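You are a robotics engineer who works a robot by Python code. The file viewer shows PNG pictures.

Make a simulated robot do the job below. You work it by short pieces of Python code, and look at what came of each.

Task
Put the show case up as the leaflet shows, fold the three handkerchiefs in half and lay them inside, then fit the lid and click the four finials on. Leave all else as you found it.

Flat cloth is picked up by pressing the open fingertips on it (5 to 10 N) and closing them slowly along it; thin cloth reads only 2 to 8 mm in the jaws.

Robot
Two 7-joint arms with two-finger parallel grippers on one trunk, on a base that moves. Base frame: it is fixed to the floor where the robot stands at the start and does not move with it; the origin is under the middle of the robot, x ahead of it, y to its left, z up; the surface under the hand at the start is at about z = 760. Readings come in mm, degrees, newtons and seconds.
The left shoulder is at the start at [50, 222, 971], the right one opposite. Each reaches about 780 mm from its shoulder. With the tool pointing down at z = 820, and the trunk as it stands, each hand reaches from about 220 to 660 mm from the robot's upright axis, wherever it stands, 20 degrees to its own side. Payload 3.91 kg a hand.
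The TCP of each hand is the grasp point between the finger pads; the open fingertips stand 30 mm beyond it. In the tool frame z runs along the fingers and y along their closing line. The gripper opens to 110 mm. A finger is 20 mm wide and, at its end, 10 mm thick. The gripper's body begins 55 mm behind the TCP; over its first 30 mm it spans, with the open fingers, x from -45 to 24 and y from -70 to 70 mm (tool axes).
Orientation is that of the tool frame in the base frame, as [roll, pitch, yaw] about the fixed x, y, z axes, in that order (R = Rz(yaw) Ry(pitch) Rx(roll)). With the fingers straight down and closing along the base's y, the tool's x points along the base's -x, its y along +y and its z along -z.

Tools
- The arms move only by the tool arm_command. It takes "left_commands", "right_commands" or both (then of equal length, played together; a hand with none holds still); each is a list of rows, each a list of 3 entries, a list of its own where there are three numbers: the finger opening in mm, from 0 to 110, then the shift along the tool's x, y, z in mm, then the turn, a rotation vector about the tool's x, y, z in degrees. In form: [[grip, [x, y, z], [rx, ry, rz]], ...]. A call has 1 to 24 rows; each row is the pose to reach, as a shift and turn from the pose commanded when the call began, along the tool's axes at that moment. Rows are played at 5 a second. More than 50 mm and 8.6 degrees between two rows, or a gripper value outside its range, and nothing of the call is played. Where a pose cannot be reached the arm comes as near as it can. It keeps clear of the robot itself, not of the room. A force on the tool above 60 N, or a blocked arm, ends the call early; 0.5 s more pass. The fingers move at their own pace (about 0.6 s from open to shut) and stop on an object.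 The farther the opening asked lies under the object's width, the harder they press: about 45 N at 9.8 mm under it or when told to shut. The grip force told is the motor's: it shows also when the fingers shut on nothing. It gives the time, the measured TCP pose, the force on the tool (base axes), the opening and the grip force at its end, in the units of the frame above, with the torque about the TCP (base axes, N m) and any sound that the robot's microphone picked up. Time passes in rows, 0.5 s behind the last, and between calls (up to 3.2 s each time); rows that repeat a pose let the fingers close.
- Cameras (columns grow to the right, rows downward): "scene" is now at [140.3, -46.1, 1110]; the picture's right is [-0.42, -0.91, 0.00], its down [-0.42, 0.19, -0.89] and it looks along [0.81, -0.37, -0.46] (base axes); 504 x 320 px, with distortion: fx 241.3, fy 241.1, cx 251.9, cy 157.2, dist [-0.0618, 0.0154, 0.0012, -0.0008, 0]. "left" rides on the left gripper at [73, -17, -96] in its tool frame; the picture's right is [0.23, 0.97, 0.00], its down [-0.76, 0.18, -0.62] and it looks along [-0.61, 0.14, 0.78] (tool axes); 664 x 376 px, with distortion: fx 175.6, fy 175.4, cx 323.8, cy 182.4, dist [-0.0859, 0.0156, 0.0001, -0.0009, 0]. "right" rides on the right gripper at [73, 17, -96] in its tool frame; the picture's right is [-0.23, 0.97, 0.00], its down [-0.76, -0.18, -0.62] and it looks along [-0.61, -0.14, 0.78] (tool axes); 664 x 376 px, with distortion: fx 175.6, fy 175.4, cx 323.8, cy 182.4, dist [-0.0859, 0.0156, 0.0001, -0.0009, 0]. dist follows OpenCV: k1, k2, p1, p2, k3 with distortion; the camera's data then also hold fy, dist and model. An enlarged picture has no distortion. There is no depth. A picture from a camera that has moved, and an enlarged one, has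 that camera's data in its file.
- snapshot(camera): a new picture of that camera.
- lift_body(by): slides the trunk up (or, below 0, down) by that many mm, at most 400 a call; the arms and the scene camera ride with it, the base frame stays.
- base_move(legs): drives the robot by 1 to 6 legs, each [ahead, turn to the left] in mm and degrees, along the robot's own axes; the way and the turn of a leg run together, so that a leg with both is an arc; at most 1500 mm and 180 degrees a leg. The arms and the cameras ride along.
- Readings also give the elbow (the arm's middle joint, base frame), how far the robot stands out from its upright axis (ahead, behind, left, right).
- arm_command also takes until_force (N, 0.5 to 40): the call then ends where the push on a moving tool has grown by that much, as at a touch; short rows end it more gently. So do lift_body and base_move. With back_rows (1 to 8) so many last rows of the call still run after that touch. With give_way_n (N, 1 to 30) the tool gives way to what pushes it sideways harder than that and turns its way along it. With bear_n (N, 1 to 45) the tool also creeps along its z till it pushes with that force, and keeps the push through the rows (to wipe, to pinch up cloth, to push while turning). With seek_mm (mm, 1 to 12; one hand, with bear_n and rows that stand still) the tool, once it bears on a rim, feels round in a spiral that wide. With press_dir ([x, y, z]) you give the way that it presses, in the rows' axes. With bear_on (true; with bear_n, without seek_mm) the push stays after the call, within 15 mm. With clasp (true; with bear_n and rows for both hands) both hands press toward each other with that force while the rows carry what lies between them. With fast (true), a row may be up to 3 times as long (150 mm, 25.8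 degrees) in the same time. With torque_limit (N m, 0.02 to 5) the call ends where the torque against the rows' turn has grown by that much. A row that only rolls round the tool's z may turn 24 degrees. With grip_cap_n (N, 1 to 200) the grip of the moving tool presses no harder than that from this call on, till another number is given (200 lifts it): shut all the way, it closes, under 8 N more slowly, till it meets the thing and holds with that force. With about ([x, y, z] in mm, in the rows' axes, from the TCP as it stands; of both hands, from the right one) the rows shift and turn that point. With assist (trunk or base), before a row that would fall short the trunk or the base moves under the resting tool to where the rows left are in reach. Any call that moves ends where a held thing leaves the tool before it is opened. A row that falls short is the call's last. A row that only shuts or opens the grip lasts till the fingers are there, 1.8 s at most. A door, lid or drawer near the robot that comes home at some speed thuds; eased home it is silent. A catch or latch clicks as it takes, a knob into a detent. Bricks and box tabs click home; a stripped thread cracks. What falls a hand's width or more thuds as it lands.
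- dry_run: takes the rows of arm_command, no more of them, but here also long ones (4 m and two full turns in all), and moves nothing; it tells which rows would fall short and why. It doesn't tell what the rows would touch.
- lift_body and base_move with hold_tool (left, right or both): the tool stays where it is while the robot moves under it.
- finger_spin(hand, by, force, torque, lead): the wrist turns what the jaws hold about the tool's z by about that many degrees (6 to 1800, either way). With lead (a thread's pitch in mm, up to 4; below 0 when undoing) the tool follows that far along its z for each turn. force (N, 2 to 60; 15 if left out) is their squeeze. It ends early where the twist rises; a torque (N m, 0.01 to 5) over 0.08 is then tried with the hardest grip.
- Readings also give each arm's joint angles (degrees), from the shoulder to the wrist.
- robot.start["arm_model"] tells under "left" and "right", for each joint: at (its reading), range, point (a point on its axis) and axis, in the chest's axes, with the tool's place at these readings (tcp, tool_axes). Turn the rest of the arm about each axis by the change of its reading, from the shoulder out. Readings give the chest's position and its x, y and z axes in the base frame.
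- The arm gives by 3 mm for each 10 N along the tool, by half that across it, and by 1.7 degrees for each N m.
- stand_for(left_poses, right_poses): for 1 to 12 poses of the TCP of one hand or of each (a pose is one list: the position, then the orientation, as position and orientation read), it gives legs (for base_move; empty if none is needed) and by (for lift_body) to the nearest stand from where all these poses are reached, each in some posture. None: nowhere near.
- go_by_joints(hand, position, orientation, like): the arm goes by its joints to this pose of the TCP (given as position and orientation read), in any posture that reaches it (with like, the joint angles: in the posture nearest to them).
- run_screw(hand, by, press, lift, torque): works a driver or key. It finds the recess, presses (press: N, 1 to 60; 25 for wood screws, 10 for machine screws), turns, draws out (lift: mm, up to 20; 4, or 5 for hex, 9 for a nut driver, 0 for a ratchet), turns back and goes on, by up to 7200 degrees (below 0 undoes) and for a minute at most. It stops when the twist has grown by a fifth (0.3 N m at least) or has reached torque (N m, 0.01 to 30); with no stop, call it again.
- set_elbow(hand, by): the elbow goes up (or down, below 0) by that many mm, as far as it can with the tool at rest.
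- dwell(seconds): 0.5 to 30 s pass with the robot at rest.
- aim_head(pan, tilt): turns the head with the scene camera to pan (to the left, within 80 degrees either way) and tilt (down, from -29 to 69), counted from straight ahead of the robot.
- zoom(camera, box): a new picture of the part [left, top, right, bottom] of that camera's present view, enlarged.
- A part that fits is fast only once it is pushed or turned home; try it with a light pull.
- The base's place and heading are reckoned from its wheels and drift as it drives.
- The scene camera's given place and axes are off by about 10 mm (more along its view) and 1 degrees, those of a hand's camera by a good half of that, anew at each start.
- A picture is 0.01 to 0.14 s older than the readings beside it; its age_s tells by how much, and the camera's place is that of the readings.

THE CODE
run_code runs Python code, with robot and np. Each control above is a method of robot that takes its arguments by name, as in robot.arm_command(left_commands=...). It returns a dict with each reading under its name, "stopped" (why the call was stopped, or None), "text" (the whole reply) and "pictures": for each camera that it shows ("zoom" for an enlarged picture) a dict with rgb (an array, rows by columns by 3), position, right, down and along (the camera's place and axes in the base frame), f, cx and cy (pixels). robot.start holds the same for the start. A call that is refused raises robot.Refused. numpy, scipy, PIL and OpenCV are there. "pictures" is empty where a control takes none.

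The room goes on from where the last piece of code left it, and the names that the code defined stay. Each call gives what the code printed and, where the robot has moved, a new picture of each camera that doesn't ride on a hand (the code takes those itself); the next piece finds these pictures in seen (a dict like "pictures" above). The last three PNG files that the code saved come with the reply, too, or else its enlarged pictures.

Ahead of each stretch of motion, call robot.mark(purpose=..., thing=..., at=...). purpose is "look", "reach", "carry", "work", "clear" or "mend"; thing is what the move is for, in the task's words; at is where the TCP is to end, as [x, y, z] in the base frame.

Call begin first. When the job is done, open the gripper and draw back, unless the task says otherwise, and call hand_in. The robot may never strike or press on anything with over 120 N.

Request:
begin()

```text
The code runs in /workdir/runs/start0.
t: 0.0
left_position: [465.8, 4.1, 958.9]
left_orientation: [-180.0, 0.1, 180.0]
left_wrist_force: [0.0, 0.0, 0.0]
left_moment: [0.0, 0.0, 0.0]
left_opening: 110.0
left_finger_force: 0.2
left_joint angles: [116.7, 8.6, -95.6, 70.2, -64.6, 97.5, -117.9]
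left_elbow: [316.0, 247.0, 1103.0]
right_position: [403.8, -386.6, 1041.2]
right_orientation: [-179.9, 0.0, 179.9]
right_wrist_force: [0.0, 0.0, 0.0]
right_moment: [0.0, 0.0, 0.0]
right_opening: 110.0
right_finger_force: 0.1
right_joint angles: [-16.3, 133.1, 28.3, 81.8, 130.2, -100.2, 12.7]
right_elbow: [126.0, -433.0, 1168.0]
trunk travel left (down, up): [-213.0, 270.0]
robot x, y, heading: [0.9, -0.0, -0.0]
stands out: [510.0, 290.0, 310.0, 500.0]
chest position: [0.0, -0.0, 970.8]
chest axes: [[1.0, 0.0, 0.0], [0.0, 1.0, 0.0], [0.0, 0.0, 1.0]]
head pan, tilt: [-24.7, 27.5]
at 0 s; pictures: scene
```

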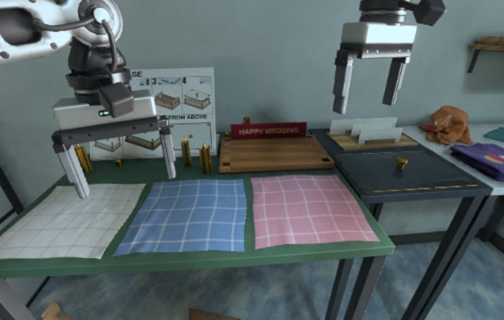

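```python
from PIL import Image
import cv2, json
print(robot.start.keys())
print(robot.start["arm_model"])
def save(p,name,scale=1):
    im=Image.fromarray(p['rgb'].astype(np.uint8))
    if scale!=1: im=im.resize((int(im.width*scale),int(im.height*scale)),Image.LANCZOS)
    im.save(name)
r=robot.zoom(camera="scene",box=[70,55,230,175])
print(r['text'])
p=r['pictures']['zoom']; print({k:v for k,v in p.items() if k!='rgb'},p['rgb'].shape)
save(p,'z1.png')
r=robot.snapshot(camera="left"); save(r['pictures']['left'],'l.png',1.5); print(r['text'])
r=robot.snapshot(camera="right"); save(r['pictures']['right'],'r.png',1.5); print(r['text'])
```

```text
dict_keys(['stopped', 'text', 't', 'left_position', 'left_orientation', 'left_wrist_force', 'left_moment', 'left_opening', 'left_finger_force', 'left_joint angles', 'left_elbow', 'right_position', 'right_orientation', 'right_wrist_force', 'right_moment', 'right_opening', 'right_finger_force', 'right_joint angles', 'right_elbow', 'trunk travel left (down, up)', 'robot x, y, heading', 'stands out', 'chest position', 'chest axes', 'head pan, tilt', 'pictures', 'arm_model'])
{'left': {'at': [116.72, 8.58, -95.6, 70.25, -64.63, 97.48, -117.95], 'range': [[-66.0, 170.0], [-23.0, 147.0], [-147.0, 147.0], [2.0, 144.0], [-164.0, 164.0], [-115.0, 115.0], [-172.0, 172.0]], 'point': [[50.0, 157.8, 0.0], [50.0, 222.2, 0.0], [128.9, 235.6, 39.7], [316.4, 247.0, 131.9], [374.6, 175.7, 152.5], [465.6, 4.2, 178.2], [465.7, 4.2, 123.2]], 'axis': [[0.0, -1.0, 0.0], [-0.4497, 0.0, 0.8932], [-0.8832, -0.1492, -0.4446], [0.4345, 0.0966, -0.8955], [-0.4646, 0.8758, -0.131], [0.8833, 0.4688, 0.0007], [-0.001, 0.0003, 1.0]], 'slides': [False, False, False, False, False, False, False], 'tcp': [465.8, 4.1, -11.8], 'tool_axes': [[-1.0, -0.0001, -0.001], [-0.0001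, 1.0, -0.0003], [0.001, -0.0003, -1.0]]}, 'right': {'at': [-16.34, 133.08, 28.26, 81.79, 130.24, -100.17, 12.71], 'range': [[-66.0, 170.0], [-23.0, 147.0], [-147.0, 147.0], [2.0, 144.0], [-164.0, 164.0], [-115.0, 115.0], [-172.0, 172.0]], 'point': [[50.0, -157.8, 0.0], [50.0, -222.2, 0.0], [67.2, -287.5, 58.5], [126.0, -433.1, 196.7], [215.6, -428.6, 225.8], [403.7, -386.4, 260.4], [403.7, -386.5, 205.4]], 'axis': [[0.0, -1.0, 0.0], [-0.9596, 0.0, 0.2813], [0.1921, -0.7304, 0.6554], [-0.2734, 0.6016, 0.7506], [0.9603, 0.2157, 0.1768], [0.2189, -0.9757, 0.0012], [0.0005, -0.0011, -1.0]], 'slides': [False, False, False, False, False, False, False], 'tcp': [403.8, -386.6, 70.4], 'tool_axes': [[-1.0, 0.0011, -0.0005], [0.0011, 1.0, -0.0011], [0.0005, -0.0011, -1.0]]}}
2.55 times; it has an f, cx and cy of its own
{'position': array([ 140.3,  -46.1, 1110. ]), 'right': array([-0.4174, -0.9087,  0.    ]), 'down': array([-0.4193,  0.1926, -0.8872]), 'along': array([ 0.8062, -0.3703, -0.4614]), 'f': 616.0, 'cx': 521.6, 'cy': 272.5, 'age_s': 0.042} (319, 504, 3)
taken
taken
at 0 s; pictures: z1.png, l.png, r.png
```

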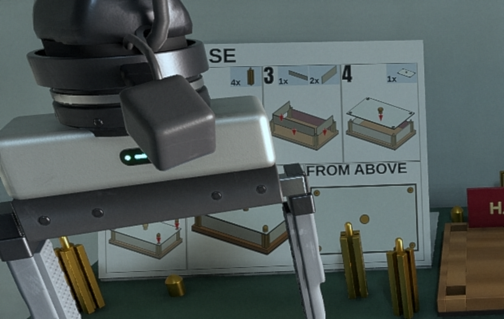

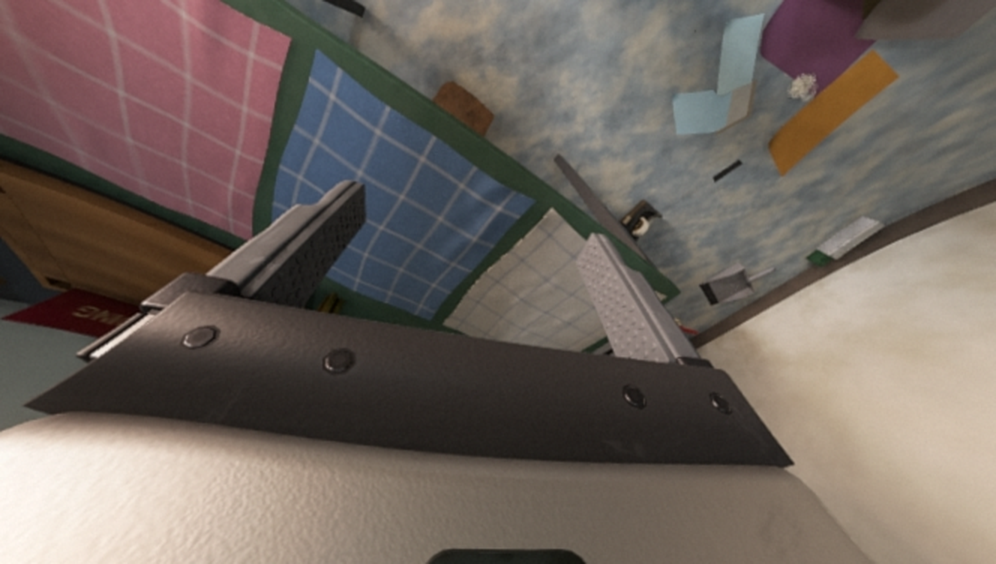

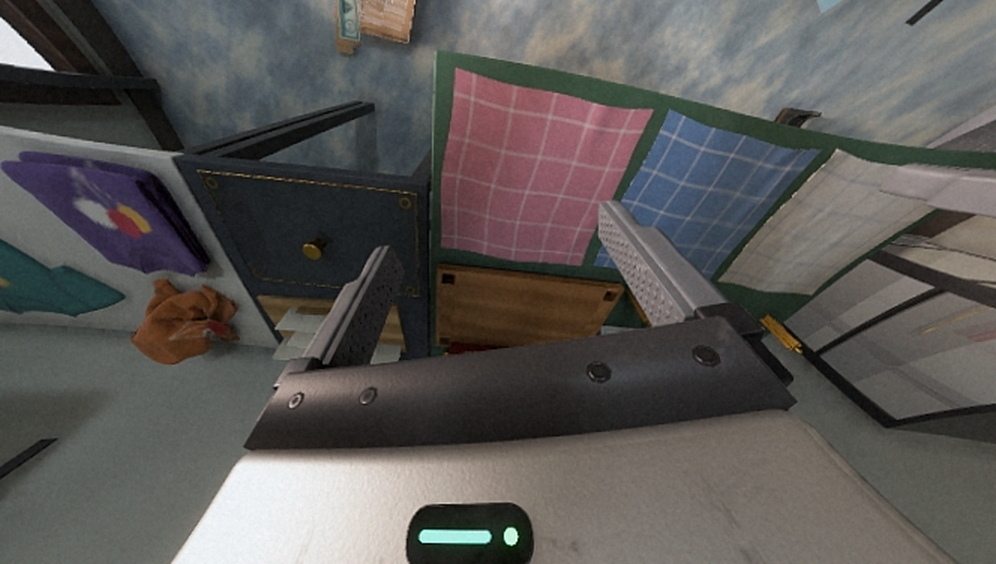

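```python
def Z(box,name,cam="scene",scale=2):
    r=robot.zoom(camera=cam,box=box); p=r['pictures']['zoom']; save(p,name,scale); return p
z1=Z([135,60,225,125],'z1.png')
z2=Z([205,105,345,185],'z2.png')
z3=Z([315,105,504,215],'z3.png')
```

```text
at 0 s; pictures: z1.png, z2.png, z3.png
```

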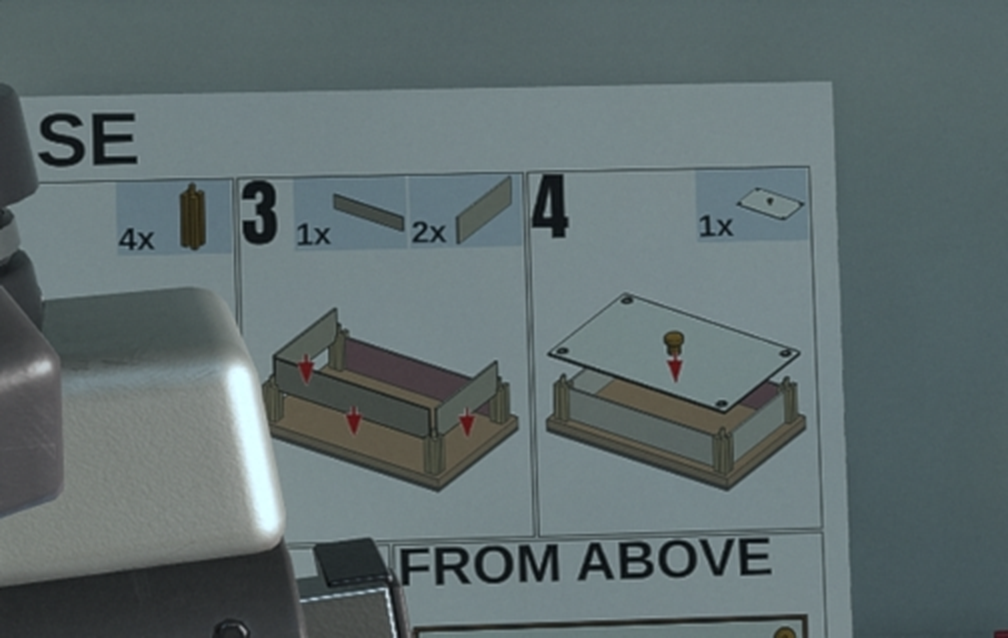

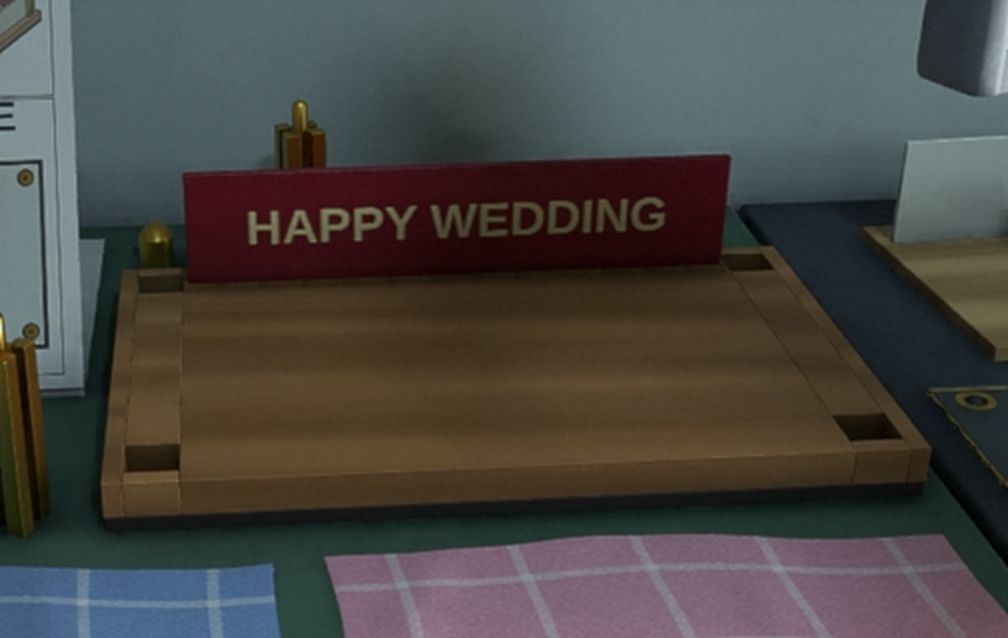

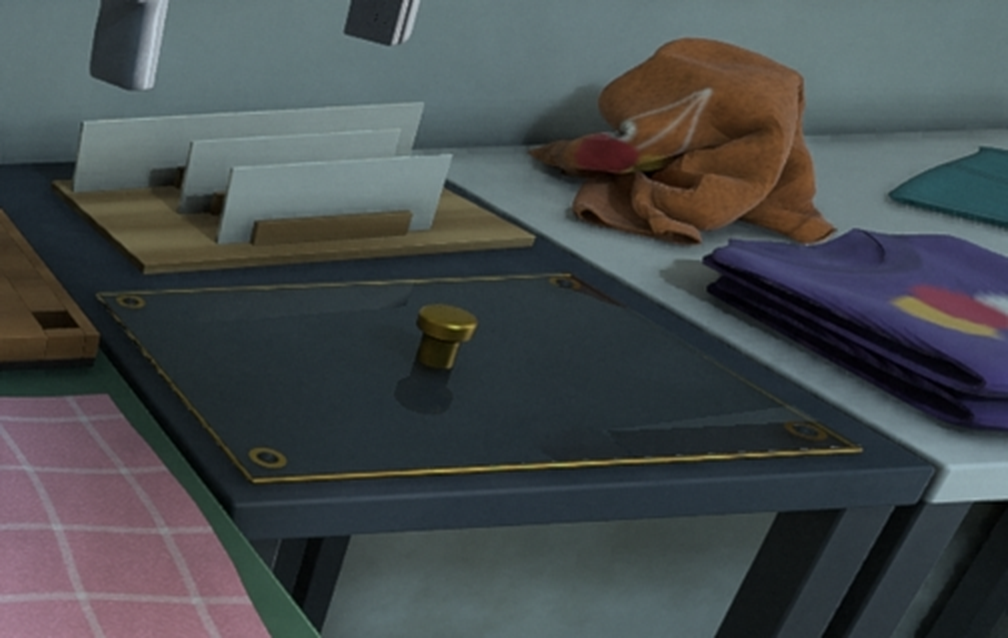

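```python
from scipy.spatial.transform import Rotation as Rot
np.set_printoptions(precision=1,suppress=True,linewidth=160)
sp=robot.start['pictures']['scene']; print({k:v for k,v in sp.items() if k!='rgb'})
def ray(p,u,v,s=1):
    u=(u+0.5)/s-0.5; v=(v+0.5)/s-0.5
    fx=p['f']; fy=p.get('fy',fx)
    x=(u-p['cx'])/fx; y=(v-p['cy'])/fy
    if p.get('dist') is not None:
        K=np.array([[fx,0,p['cx']],[0,fy,p['cy']],[0,0,1]])
        q=cv2.undistortPointsIter(np.array([[[u,v]]],float),K,np.array(p['dist'],float),None,None,(3,100,1e-9))
        x,y=q[0,0]
    d=np.array(p['right'])*x+np.array(p['down'])*y+np.array(p['along'])
    return np.array(p['position'],float),d/np.linalg.norm(d)
def onz(p,u,v,z,s=1):
    o,d=ray(p,u,v,s); return o+d*(z-o[2])/d[2]
def proj(p,P,s=1):
    P=np.atleast_2d(np.array(P,float))-np.array(p['position'])
    x=P@np.array(p['right']); y=P@np.array(p['down']); z=P@np.array(p['along'])
    x=x/z;y=y/z
    if p.get('dist') is not None:
        k1,k2,p1,p2,k3=p['dist']; r2=x*x+y*y; c=1+k1*r2+k2*r2*r2+k3*r2**3
        x,y=x*c+2*p1*x*y+p2*(r2+2*x*x), y*c+p1*(r2+2*y*y)+2*p2*x*y
    u=p['f']*x+p['cx']; v=p.get('fy',p['f'])*y+p['cy']
    return np.stack([(u+0.5)*s-0.5,(v+0.5)*s-0.5],1)
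def tri(*obs):
    A=np.zeros((3,3));b=np.zeros(3)
    rs=[ray(*o) for o in obs]
    for o,d in rs:
        M=np.eye(3)-np.outer(d,d);A+=M;b+=M@o
    X=np.linalg.solve(A,b)
    return X,[round(float(np.linalg.norm(np.cross(X-o,d))),1) for o,d in rs]
for n,(u,v) in dict(tabFR=(394,248),tabFL=(0,261),pinkFL=(255,249),pinkFR=(380,241),pinkBL=(250,178),pinkBR=(337,175),blueFL=(114,255),blueFR=(245,251),blueBL=(153,182),blueBR=(243,179),whFR=(102,258),whBR=(146,183),whBL=(58,186)).items():
    print(n,onz(sp,u,v,760))
for n,(u,v,z) in dict(baseFLb=(103,530,760),baseFRb=(925,495,760),baseFLt=(102,486,780),baseFRt=(930,449,780),baseBLt=(122,270,780),baseBRt=(772,247,780)).items():
    print(n,onz(z2,u,v,z,2))
for n,(u,v,z) in dict(lidFL=(252,481,762),lidFR=(860,450,762),lidBL=(97,295,762),lidBR=(570,274,762),rackFL=(143,273,760),rackFR=(533,246,760)).items():
    print(n,onz(z3,u,v,z,2))
```

```text
{'position': array([ 140.3,  -46.1, 1110. ]), 'right': array([-0.4, -0.9,  0. ]), 'down': array([-0.4,  0.2, -0.9]), 'along': array([ 0.8, -0.4, -0.5]), 'f': 241.3, 'cx': 251.9, 'cy': 157.2, 'fy': 241.1, 'dist': array([-0.1,  0. ,  0. , -0. ,  0. ]), 'model': 'radial', 'age_s': 0.042}
tabFR [ 310.4 -414.4  760. ]
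tabFL [576.5 245.1 760. ]
pinkFL [ 419.7 -180.7  760. ]
pinkFR [ 334.1 -404.9  760. ]
pinkBL [ 643.4 -271.6  760. ]
pinkBR [ 556.2 -496.9  760. ]
blueFL [509.8  56.1 760. ]
blueFR [ 423.1 -162.3  760. ]
blueBL [732.  -29.9 760. ]
blueBR [ 646.7 -252.5  760. ]
whFR [511.1  75.8 760. ]
whBR [734.6 -12.4 760. ]
whBL [816.4 204.9 760. ]
baseFLb [ 696.6 -201.9  760. ]
baseFRb [ 584.3 -510.7  760. ]
baseFLt [ 695.8 -202.5  780. ]
baseFRt [ 586.3 -511.   780. ]
baseBLt [ 895.1 -276.7  780. ]
baseBRt [ 785.9 -586.1  780. ]
lidFL [ 462.5 -501.2  762. ]
lidFR [ 351.8 -806.8  762. ]
lidBL [ 653.1 -572.7  762. ]
lidBR [ 545.4 -881.4  762. ]
rackFL [ 668.7 -626.6  760. ]
rackFR [ 587.3 -908.3  760. ]
at 0 s; pictures: none, as the robot has not moved
```

```python
L0=robot.snapshot(camera="left")['pictures']['left']; R0=robot.snapshot(camera="right")['pictures']['right']
S0=robot.snapshot(camera="scene")['pictures']['scene']
TH=np.radians(-20.3)
U=np.array([np.cos(TH),np.sin(TH),0]); V=np.array([-np.sin(TH),np.cos(TH),0])
def uv(P): P=np.array(P,float); return np.array([P@U,P@V,P[2]])
for n,(u,v) in dict(brown=(465,108),brown2=(490,125),tool=(560,160),tool2=(640,220),orange=(830,110),blue=(710,110),grey=(735,285),body1=(700,345),body2=(990,185),leg=(360,10)).items():
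    P=onz(L0,u,v,0,1.5); print(n,P,uv(P))
for n,(u,v) in dict(card=(385,30),card2=(345,50),leg=(372,106),tool=(800,115)).items():
    P=onz(R0,u,v,0,1.5); print(n,P,uv(P))
for n,(u,v) in dict(a=(215,312),b=(55,310),c=(376,215)).items():
    P=onz(S0,u,v,0); print(n,P,uv(P))
save(S0,'s.png',2.5)
zl=Z([300,0,664,260],'zl.png','left'); zr=Z([150,0,450,180],'zr.png','right')
```

```text
brown [507.8 -61.4   0. ] [497.6 118.6   0. ]
brown2 [541.7  36.4   0. ] [495.4 222.1   0. ]
tool [597.7 329.2   0. ] [446.4 516.1   0. ]
tool2 [750.4 787.6   0. ] [430.5 999.    0. ]
orange [ 161.7 1249.8    0. ] [-282.  1228.2    0. ]
blue [284.6 799.4   0. ] [-10.4 848.5   0. ]
grey [ 969.  1591.2    0. ] [ 356.8 1828.6    0. ]
body1 [1499.7 1805.2    0. ] [ 780.2 2213.3    0. ]
body2 [ 246.  2177.9    0. ] [-524.9 2128.     0. ]
leg [ 310.3 -419.6    0. ] [ 436.7 -285.9    0. ]
card [ 126.  -666.7    0. ] [ 349.5 -581.6    0. ]
card2 [ 139.2 -824.7    0. ] [ 416.7 -725.1    0. ]
leg [ 323.8 -811.5    0. ] [ 585.2 -648.7    0. ]
tool [703.7 847.3   0. ] [ 366.  1038.8    0. ]
a [ 774.  -154.4    0. ] [779.5 123.7   0. ]
b [1075.1  520.     0. ] [827.9 860.7   0. ]
c [  934.3 -1356.1     0. ] [1346.7 -947.8    0. ]
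at 0 s; pictures: s.png, zl.png, zr.png
```

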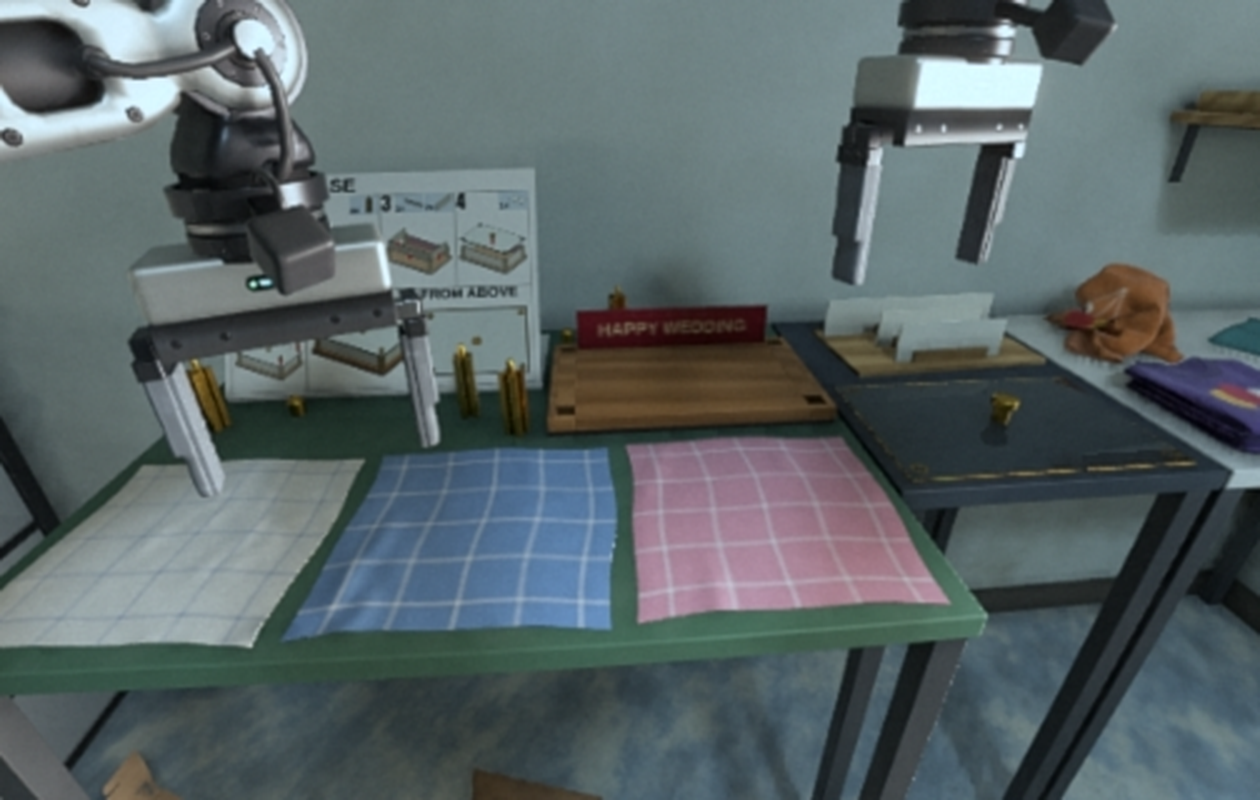

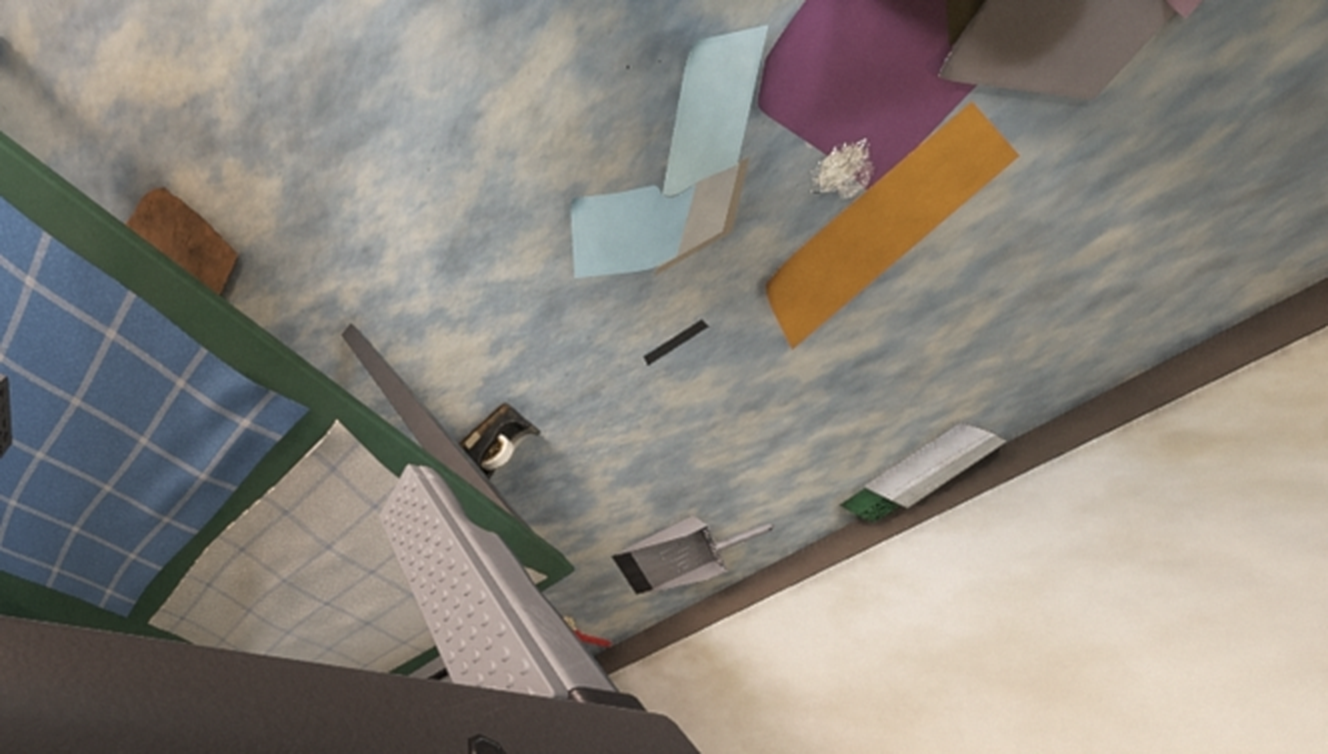

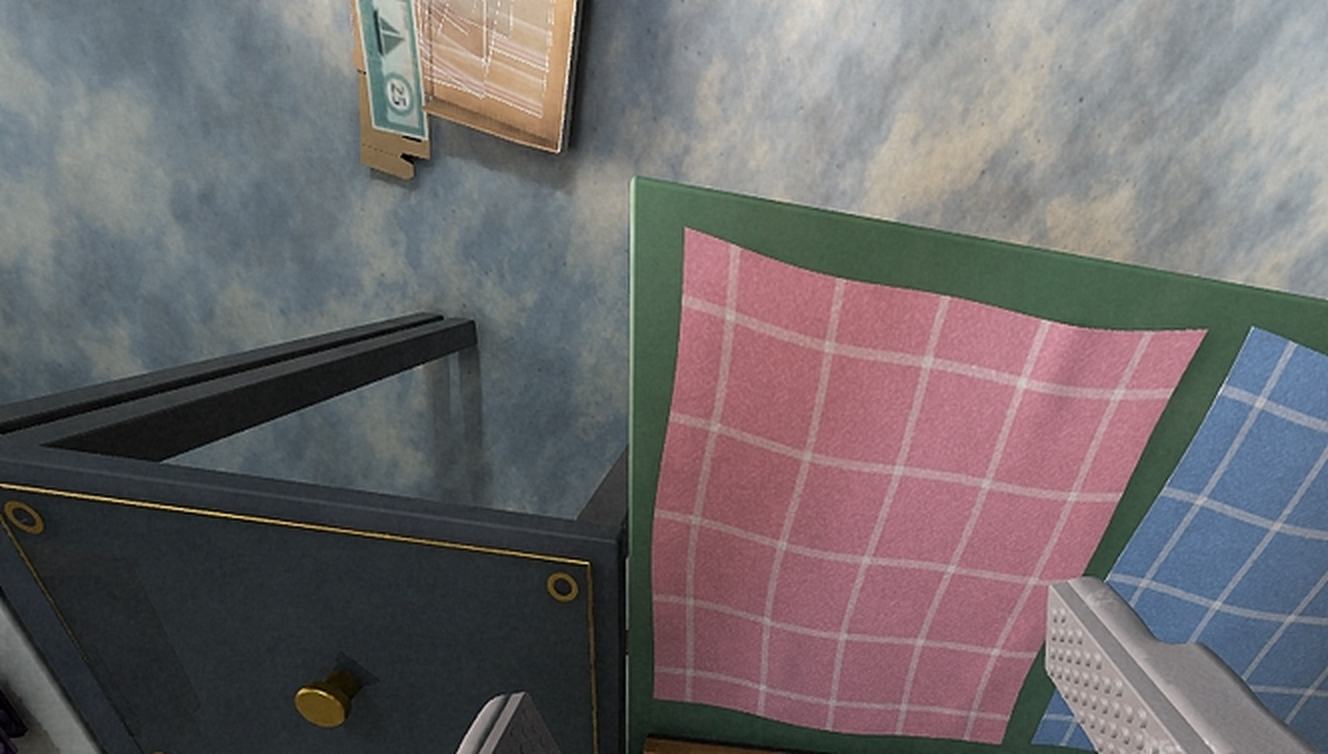

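```python
import time
def xy(u,v,z): return U*u+V*v+np.array([0,0,z])
yaw=180-20.3
for name,poses in dict(backR=[list(xy(915,-255,840))+[180,0,yaw]],rack=[list(xy(950,-480,830))+[180,0,yaw]]).items():
    try:
        r=robot.stand_for(right_poses=poses); print(name,r['text'])
    except Exception as e: print(e)
r=robot.stand_for(left_poses=[list(xy(1000,0,820))+[180,0,yaw]]); print(r['text'])
za=Z([170,130,230,180],'za.png'); zb=Z([60,130,140,185],'zb.png'); zc=Z([215,108,275,148],'zc.png')
```

```text
backR legs: [[0.0, -14.0], [309.2, 0.0], [0.0, 44.0]]
by: -100.0
rack legs: None
by: None
legs: [[0.0, -14.0], [309.2, 0.0], [0.0, -76.0]]
by: -100.0
at 0 s; pictures: scene, za.png, zb.png, zc.png
```

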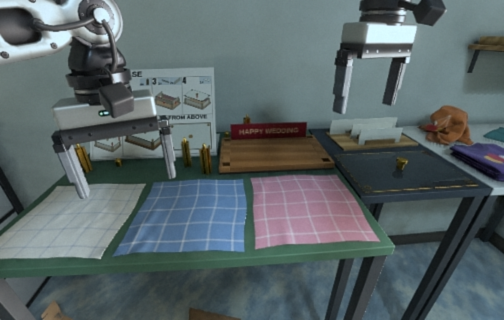

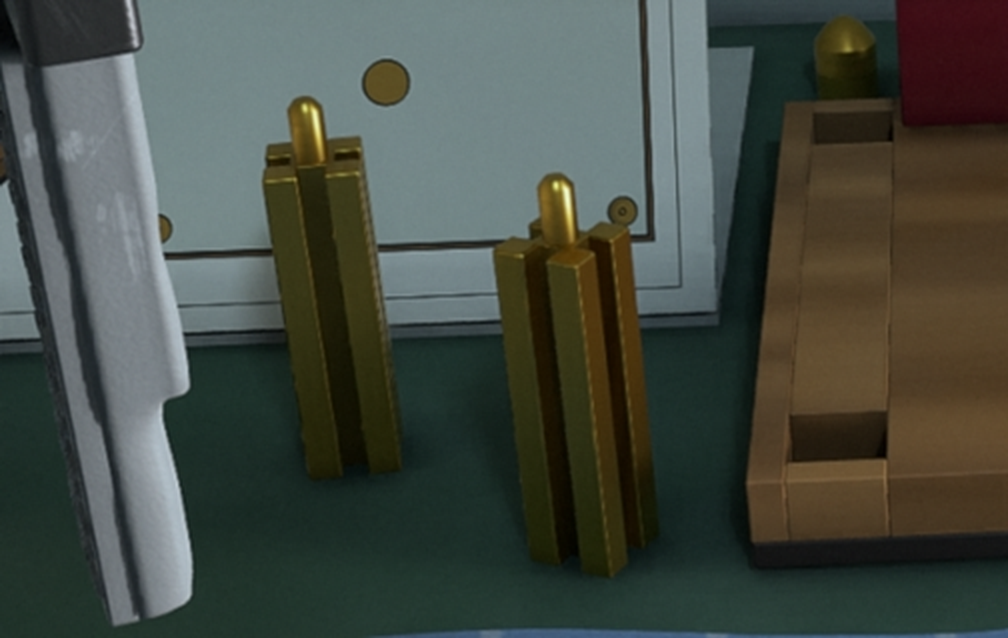

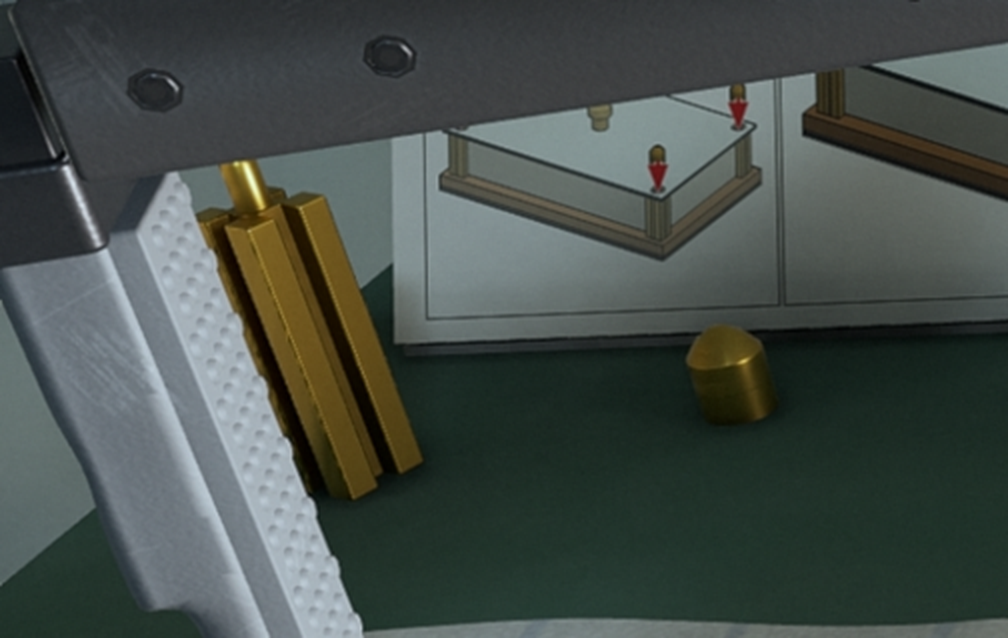

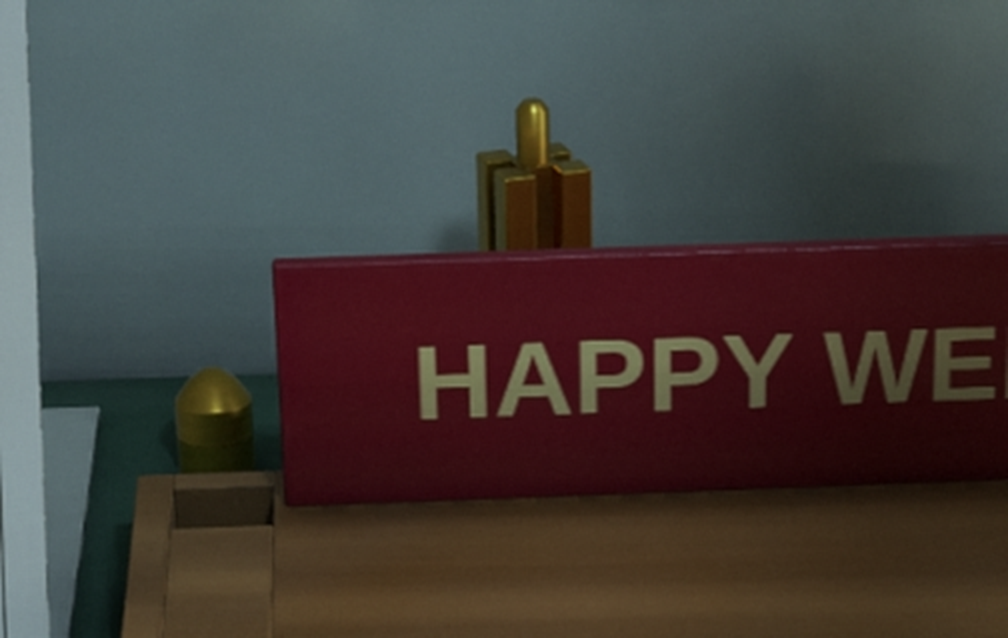

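```python
state=dict(robot.start)
def upd(r):
    for k,v in r.items():
        if k not in('pictures','text','stopped'): state[k]=v
    return r
def Rm(o): return Rot.from_euler('xyz',o,degrees=True).as_matrix()
def pose(h): return np.array(state[h+'_position'],float),Rm(state[h+'_orientation'])
cmd={h:pose(h) for h in('left','right')}
grip={'left':110,'right':110}
def rel(h,P,R,g):
    P0,R0=cmd[h]
    return [float(g),[float(x) for x in R0.T@(np.array(P)-P0)],[float(x) for x in Rot.from_matrix(R0.T@R).as_rotvec(degrees=True)]]
def interp(P0,R0,P1,R1,step=40,astep=7.5,n=None,ease=False):
    rv=Rot.from_matrix(R0.T@R1).as_rotvec()
    if n is None: n=max(1,int(np.ceil(max(np.linalg.norm(P1-P0)/step,np.degrees(np.linalg.norm(rv))/astep))))
    return [(P0+(P1-P0)*t,R0@Rot.from_rotvec(rv*t).as_matrix()) for t in np.arange(1,n+1)/n]
def brief(r,hs=('left','right')):
    print('t',r.get('t'),'stopped',r['stopped'])
    for h in hs:
        if h+'_position' in r: print(' ',h,r[h+'_position'],r[h+'_orientation'],'F',r[h+'_wrist_force'],'M',r[h+'_moment'],'open',r[h+'_opening'],r[h+'_finger_force'],'q',r[h+'_joint angles'])
def Rdown(yaw): return Rm([180,0,yaw])
for n,(p,u,v) in dict(A=(za,355,465),B=(za,595,555),C=(zb,352,475),F1=(zb,737,405)).items(): print(n,uv(onz(p,u,v,760,2)))
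P1=np.array([400,235,1010.]); R1=Rdown(180)
rows=[rel('left',P,R,110) for P,R in interp(*cmd['left'],P1,R1)]
print(robot.dry_run(left_commands=rows)['text'])
robot.mark(purpose="look",thing="leaflet",at=list(P1))
r=upd(robot.arm_command(left_commands=rows)); print(r['text']); cmd['left']=(P1,R1)
zA=Z([65,60,150,120],'z1.png'); zB=Z([75,108,160,168],'z2.png'); zC=Z([140,108,225,168],'z3.png')
```

```text
A [774.1 145.4 760. ]
B [729.6  86.5 760. ]
C [769.6 438.7 760. ]
F1 [799.6 356.9 760. ]
every row is in reach
t: 1.9
left_position: [399.4, 235.2, 1009.6]
left_orientation: [-179.9, 0.1, 180.0]
left_wrist_force: [-1.3, -1.5, 1.4]
left_moment: [0.01, -0.31, -0.09]
left_opening: 110.0
left_finger_force: 0.1
left_joint angles: [129.0, 49.2, -97.8, 97.1, -61.4, 108.1, -129.2]
left_elbow: [215.0, 434.0, 1100.1]
right_position: [403.9, -386.9, 1040.9]
right_orientation: [-180.0, 0.0, 179.9]
right_wrist_force: [-0.1, -0.2, 0.5]
right_moment: [-0.08, 0.08, 0.17]
right_opening: 110.0
right_finger_force: 0.1
right_joint angles: [-16.3, 133.1, 28.3, 81.8, 130.3, -100.2, 12.7]
right_elbow: [126.0, -433.0, 1167.0]
left joints allow a turn about the tool's z of: [40.0, -320.0]
trunk travel left (down, up): [-213.0, 270.0]
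robot x, y, heading: [0.9, -0.0, -0.0]
stands out: [450.0, 290.0, 500.0, 500.0]
chest position: [0.1, -0.2, 970.6]
chest axes: [[1.0, -0.0001, -0.0001], [0.0001, 1.0, 0.0002], [0.0001, -0.0002, 1.0]]
head pan, tilt: [-24.7, 27.5]
at 2 s; pictures: scene, z1.png, z2.png, z3.png
```

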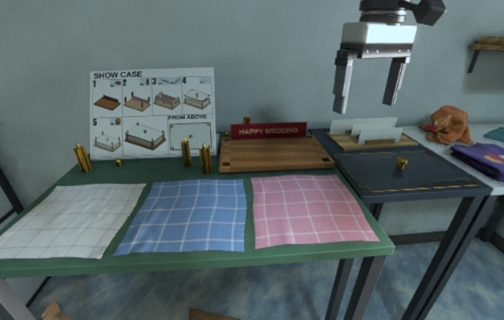

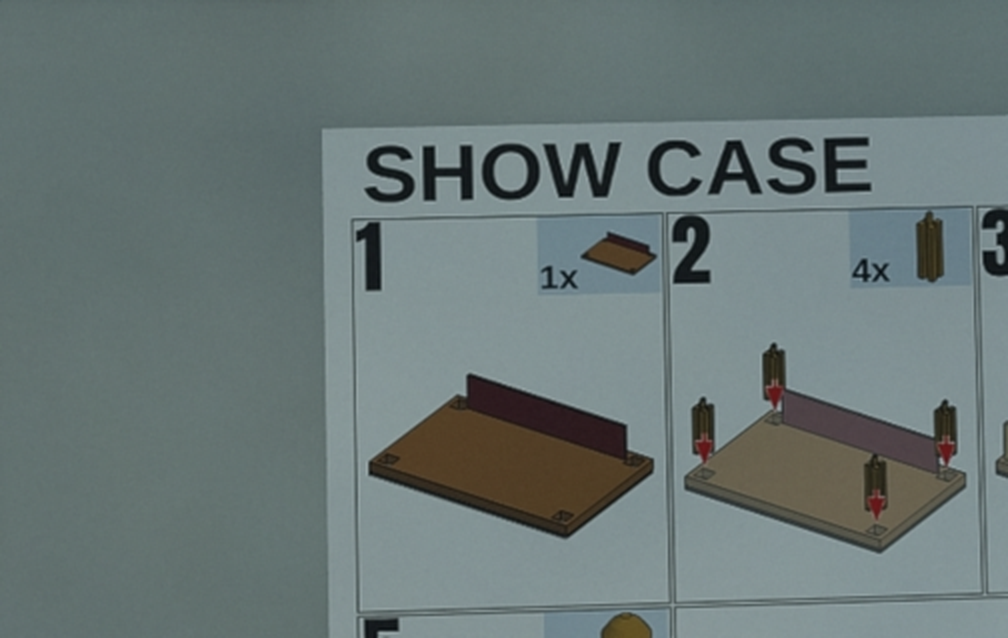

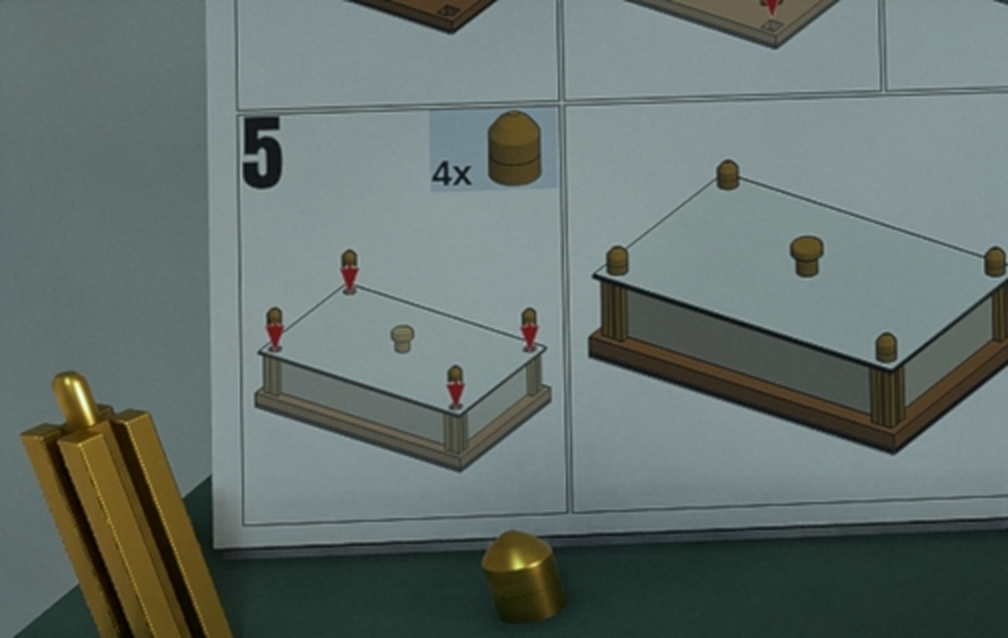

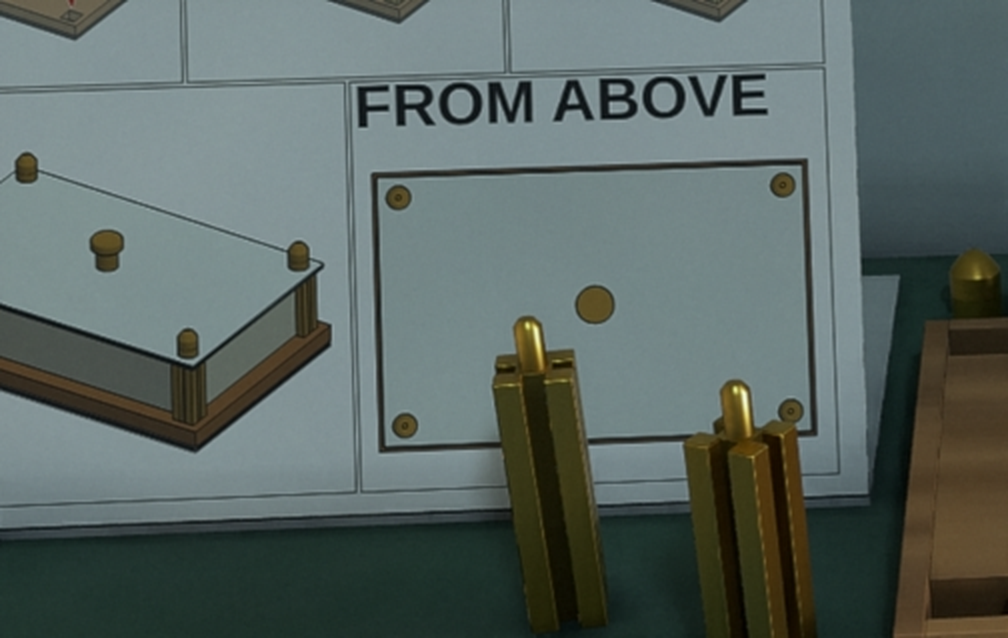

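```python
S1=robot.snapshot(camera="scene")['pictures']['scene']
robot.mark(purpose="look",thing="floor before the table",at=list(cmd['left'][0]))
r=upd(robot.aim_head(pan=-20,tilt=69)); print(r['text'][-200:])
S2=robot.snapshot(camera="scene")['pictures']['scene']; save(S2,'s.png',2.5)
print({k:v for k,v in S2.items() if k!='rgb'})
```

```text
y, heading: [0.9, -0.0, -0.0]
stands out: [450.0, 290.0, 500.0, 500.0]
chest position: [0.0, -0.0, 970.6]
chest axes: [[1.0, 0.0, 0.0], [0.0, 1.0, 0.0], [0.0, 0.0, 1.0]]
head pan, tilt: [-20.0, 68.7]
{'position': array([ 100.1,  -22. , 1044. ]), 'right': array([-0.3, -0.9,  0. ]), 'down': array([-0.9,  0.3, -0.4]), 'along': array([ 0.3, -0.1, -0.9]), 'f': 241.3, 'cx': 251.9, 'cy': 157.2, 'fy': 241.1, 'dist': array([-0.1,  0. ,  0. , -0. ,  0. ]), 'model': 'radial', 'age_s': 0.013}
at 3 s; pictures: scene, s.png
```

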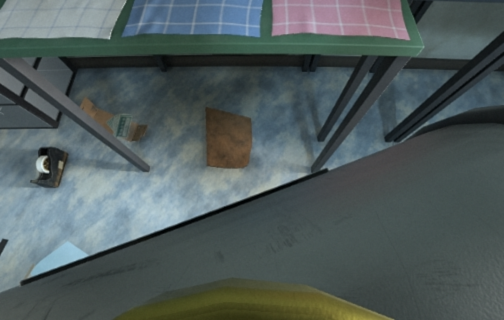

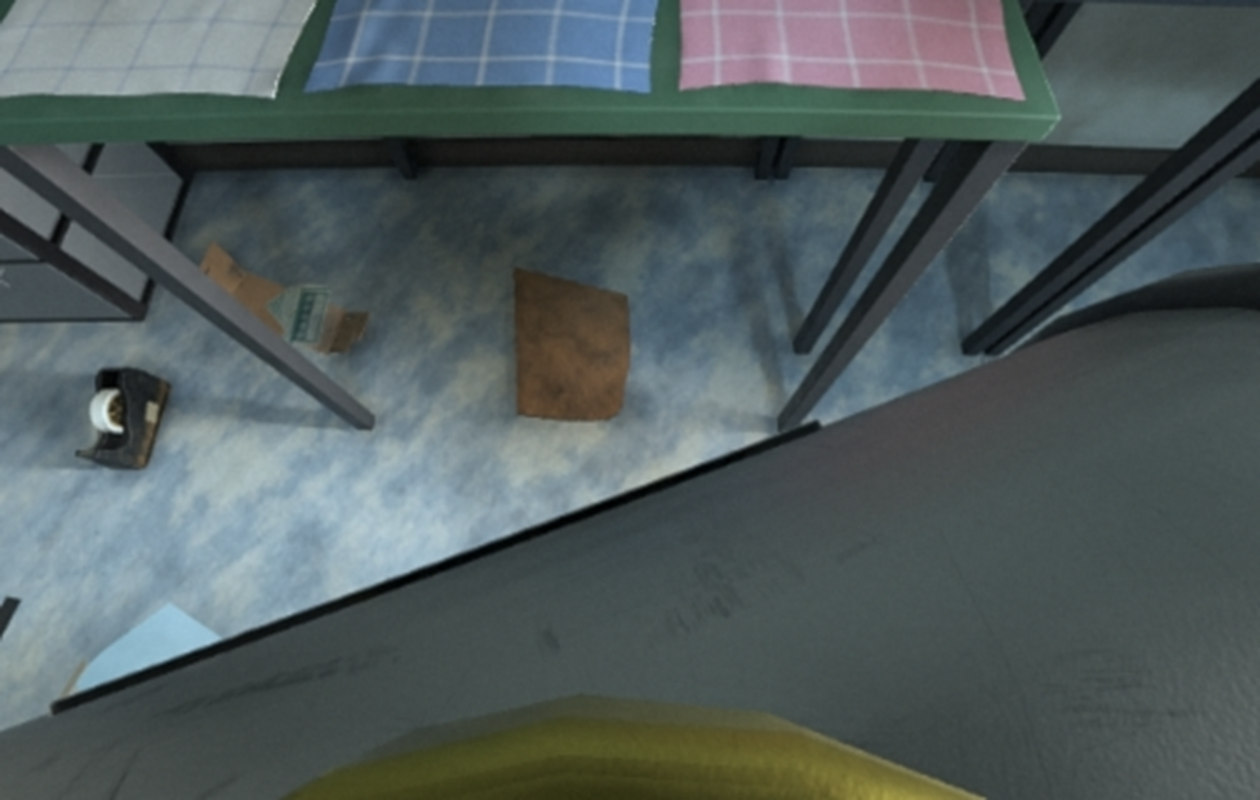

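```python
for n,(u,v) in dict(legL=(372,428),legR=(790,428),leg2=(803,351),leg3=(972,353),br1=(517,414),br2=(615,418),br3=(516,268),br4=(628,296),wall=(600,167),legB=(410,178)).items():
    print(n,uv(onz(S2,u,v,0,2.5)))
for n,(u,v) in dict(tFR=(1060,115),tF=(100,118)).items(): print(n,uv(onz(S2,u,v,760,2.5)))
def standpos(legs):
    x,y,h=state['robot x, y, heading']; h=np.radians(h)
    for a,t in legs:
        t=np.radians(t)
        if abs(t)<1e-9: x+=a*np.cos(h);y+=a*np.sin(h)
        else:
            x+=a/t*(np.sin(h+t)-np.sin(h)); y-=a/t*(np.cos(h+t)-np.cos(h))
        h+=t
    return x,y,np.degrees(h)
def SF(**k):
    r=robot.stand_for(**k)
    if r.get('legs') is None: return None
    x,y,h=standpos(r['legs']); return (np.round([x,y]),uv([x,y,0])[:2],round(h+20.3),r['by'])
for u in (700,800,900,1000,1100):
  for v in (300,0,-250,-470):
    print(u,v,SF(right_poses=[list(xy(u,v,830))+[180,0,yaw]]),SF(left_poses=[list(xy(u,v,830))+[180,0,yaw]]))
print(SF(right_poses=[[-1200,0,830,180,0,0]]),SF(right_poses=[[0,1200,830,180,0,-90]]))
```

```text
legL [440.  490.1   0. ]
legR [ 443.5 -275.8    0. ]
leg2 [ 599.3 -315.6    0. ]
leg3 [ 598.2 -649.8    0. ]
br1 [468.5 224.2   0. ]
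br2 [461.6  44.    0. ]
br3 [783.3 249.9   0. ]
br4 [718.2  21.7   0. ]
wall [1046.1   85.2    0. ]
legB [1018.   503.1    0. ]
tFR [ 408.8 -264.   760. ]
tF [405.4 362.3 760. ]
700 300 (array([301.,  75.]), array([256.3, 174.6]), 20, 0.0) (array([226.,  -0.]), array([211.9,  78.4]), 5, 0.0)
700 0 (array([151.,  -0.]), array([141.5,  52.4]), 20, 0.0) (array([226., -75.]), array([237.9,   8.2]), -10, 0.0)
700 -250 (array([151.,  -0.]), array([141.5,  52.4]), 20, 0.0) (array([ 76., -75.]), array([ 97.2, -44. ]), -70, 0.0)
700 -470 (array([226., -75.]), array([237.9,   8.2]), 20, 0.0) (array([  76., -150.]), array([ 123.3, -114.3]), -70, 0.0)
800 300 (array([301., 150.]), array([230. , 245.2]), 35, 0.0) (array([301.,  -0.]), array([282.2, 104.4]), -10, 0.0)
800 0 (array([301.,  75.]), array([256.3, 174.6]), 20, 0.0) (array([151., -75.]), array([167.5, -18.1]), -40, 0.0)
800 -250 (array([226., -75.]), array([237.9,   8.2]), 20, 0.0) (array([226., -75.]), array([237.9,   8.2]), -70, -100.0)
800 -470 (array([301., -75.]), array([308.2,  34.2]), 20, -100.0) (array([   76., -1200.]), array([  487.9, -1098.9]), -10, -100.0)
900 300 (array([376.,  75.]), array([326.5, 200.7]), 50, -100.0) (array([301.,  -0.]), array([282.2, 104.4]), -40, -100.0)
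900 0 (array([301., -75.]), array([308.2,  34.2]), 35, -100.0) (array([301., -75.]), array([308.2,  34.2]), -40, -100.0)
900 -250 (array([301., -75.]), array([308.2,  34.2]), 35, -100.0) (array([301., -75.]), array([308.2,  34.2]), -70, -100.0)
900 -470 None (array([   76., -1200.]), array([  487.9, -1098.9]), -10, -100.0)
1000 300 (array([376.,  75.]), array([326.5, 200.7]), 80, -100.0) (array([376.,  75.]), array([326.5, 200.7]), -70, -100.0)
1000 0 (array([376.,  75.]), array([326.5, 200.7]), 50, -100.0) (array([301., -75.]), array([308.2,  34.2]), -70, -100.0)
1000 -250 (array([301., -75.]), array([308.2,  34.2]), 50, -100.0) None
1000 -470 None None
1100 300 None None
1100 0 None None
1100 -250 None None
1100 -470 None None
(array([-824.,  150.]), array([-824.9, -145.3]), 20, 0.0) (array([ 452., 1200.]), array([   7.6, 1281.9]), -10, 0.0)
at 3 s; pictures: scene
```

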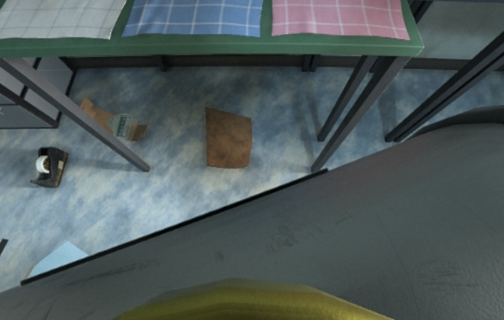

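```python
from scipy.optimize import least_squares
AM=robot.start['arm_model']
def fk(h,q,full=False):
    m=AM[h]; R=np.eye(3); t=np.zeros(3); pts=[]; axs=[]
    for i in range(7):
        a=np.array(m['axis'][i]); a=a/np.linalg.norm(a); p=np.array(m['point'][i])
        pts.append(R@p+t); axs.append(R@a)
        Ri=Rot.from_rotvec(a*np.radians(q[i]-m['at'][i])).as_matrix()
        t=t+R@(p-Ri@p); R=R@Ri
    P=R@np.array(m['tcp'])+t; Rt=R@np.array(m['tool_axes']).T
    return (P,Rt,np.array(pts),np.array(axs)) if full else (P,Rt)
P,R,pts,axs=fk('left',state['left_joint angles'],True); print(P+state['chest position'],Rot.from_matrix(R).as_euler('xyz',degrees=True),pts+state['chest position'])
def ik(h,P,R,q0,margin=3,w=0.002):
    lo=np.array(AM[h]['range'])[:,0]+margin; hi=np.array(AM[h]['range'])[:,1]-margin
    q=np.clip(np.array(q0,float),lo,hi)
    for it in range(150):
        p,r,pts,axs=fk(h,q,True)
        e=np.r_[P-p,Rot.from_matrix(R@r.T).as_rotvec()*200]
        if np.linalg.norm(e)<0.05: break
        J=np.vstack([np.cross(axs,p-pts).T,axs.T*200])
        free=np.ones(7,bool)
        for k in range(3):
            Jf=J*free
            dq=np.degrees(Jf.T@np.linalg.solve(Jf@Jf.T+np.eye(6)*100,e))
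            bad=((q<=lo)&(dq<0))|((q>=hi)&(dq>0))
            if not (bad&free).any(): break
            free&=~bad
        m=np.abs(dq).max()
        if m>10: dq*=10/m
        q=np.clip(q+dq,lo,hi)
    return q,np.linalg.norm(e)
RT=np.stack([U,V,[0,0,1]],1)  # table->base
def Rz(a): return Rot.from_euler('z',a,degrees=True).as_matrix()
def Ry(a): return Rot.from_euler('y',a,degrees=True).as_matrix()
def Rx(a): return Rot.from_euler('x',a,degrees=True).as_matrix()
def tochest(stand,P,R):
    u,v,hd,zc=stand; Q=Rz(hd).T
    return Q@(np.array(P,float)-[u,v,zc]),Q@R
for n,(u,v,z) in dict(longBL=(74,192,768),longTL=(83,121,822),longTR=(423,103,822),s1TL=(189,141,822),s1TR=(400,128,822),s2BL=(217,243,768),s2BR=(430,230,768),s2TL=(232,168,822),s2TR=(452,154,822),rackBL=(55,182,768),rackFL=(143,266,768),rackFR=(533,236,768),tabB=(30,164,760),knob=(447,318,795)).items():
    print(n,uv(onz(z3,u,v,z,2)))
for n,(u,v,z) in dict(tabB=(100,380,760),pinD=(532,100,840),F2=(213,370,785)).items():
    print(n,uv(onz(zc,u,v,z,2)))
# post height
o,d=ray(za,556,173,2); B=onz(za,595,555,760,2); t=np.linalg.norm((B-o)[:2])/np.linalg.norm(d[:2]); print('tip',o+d*t)
o,d=ray(za,560,243,2); t=np.linalg.norm((B-o)[:2])/np.linalg.norm(d[:2]); print('shoulder',o+d*t)
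o,d=ray(z3,83,121,2); B=onz(z3,74,192,768,2); t=np.linalg.norm((B-o)[:2])/np.linalg.norm(d[:2]); print('pane top',o+d*t)
print(uv(onz(R0,437,50,760,1.5)))
```

```text
[ 399.7  234.9 1009.7] [-180.     0.1 -180. ] [[  50.   157.8  970.6]
 [  50.   222.2  970.6]
 [  95.5  289.7 1007.4]
 [ 215.   433.9 1100.7]
 [ 282.   379.3 1138.6]
 [ 399.4  235.  1199.7]
 [ 399.5  235.  1144.7]]
longBL [ 970.2 -353.7  768. ]
longTL [ 977.6 -355.   822. ]
longTR [ 999.7 -635.6  822. ]
s1TL [ 928.7 -414.2  822. ]
s1TR [ 944.2 -581.7  822. ]
s2BL [ 871.  -418.4  768. ]
s2BR [ 881.  -579.6  768. ]
s2TL [ 874.2 -418.9  822. ]
s2TR [ 888.8 -584.4  822. ]
rackBL [ 991.6 -346.5  768. ]
rackFL [ 839.  -351.9  768. ]
rackFR [ 865.6 -645.1  768. ]
tabB [1052.3 -348.2  760. ]
knob [ 705.4 -466.   795. ]
tabB [1045.5   65.1  760. ]
pinD [1011.3  -41.5  840. ]
F2 [985.7  34.9 785. ]
tip [ 714.4 -171.9  851.9]
shoulder [ 714.5 -171.3  836. ]
pane top [ 788.4 -667.1  824.3]
[ 421.8 -290.5  760. ]
at 3 s; pictures: none, as the robot has not moved
```

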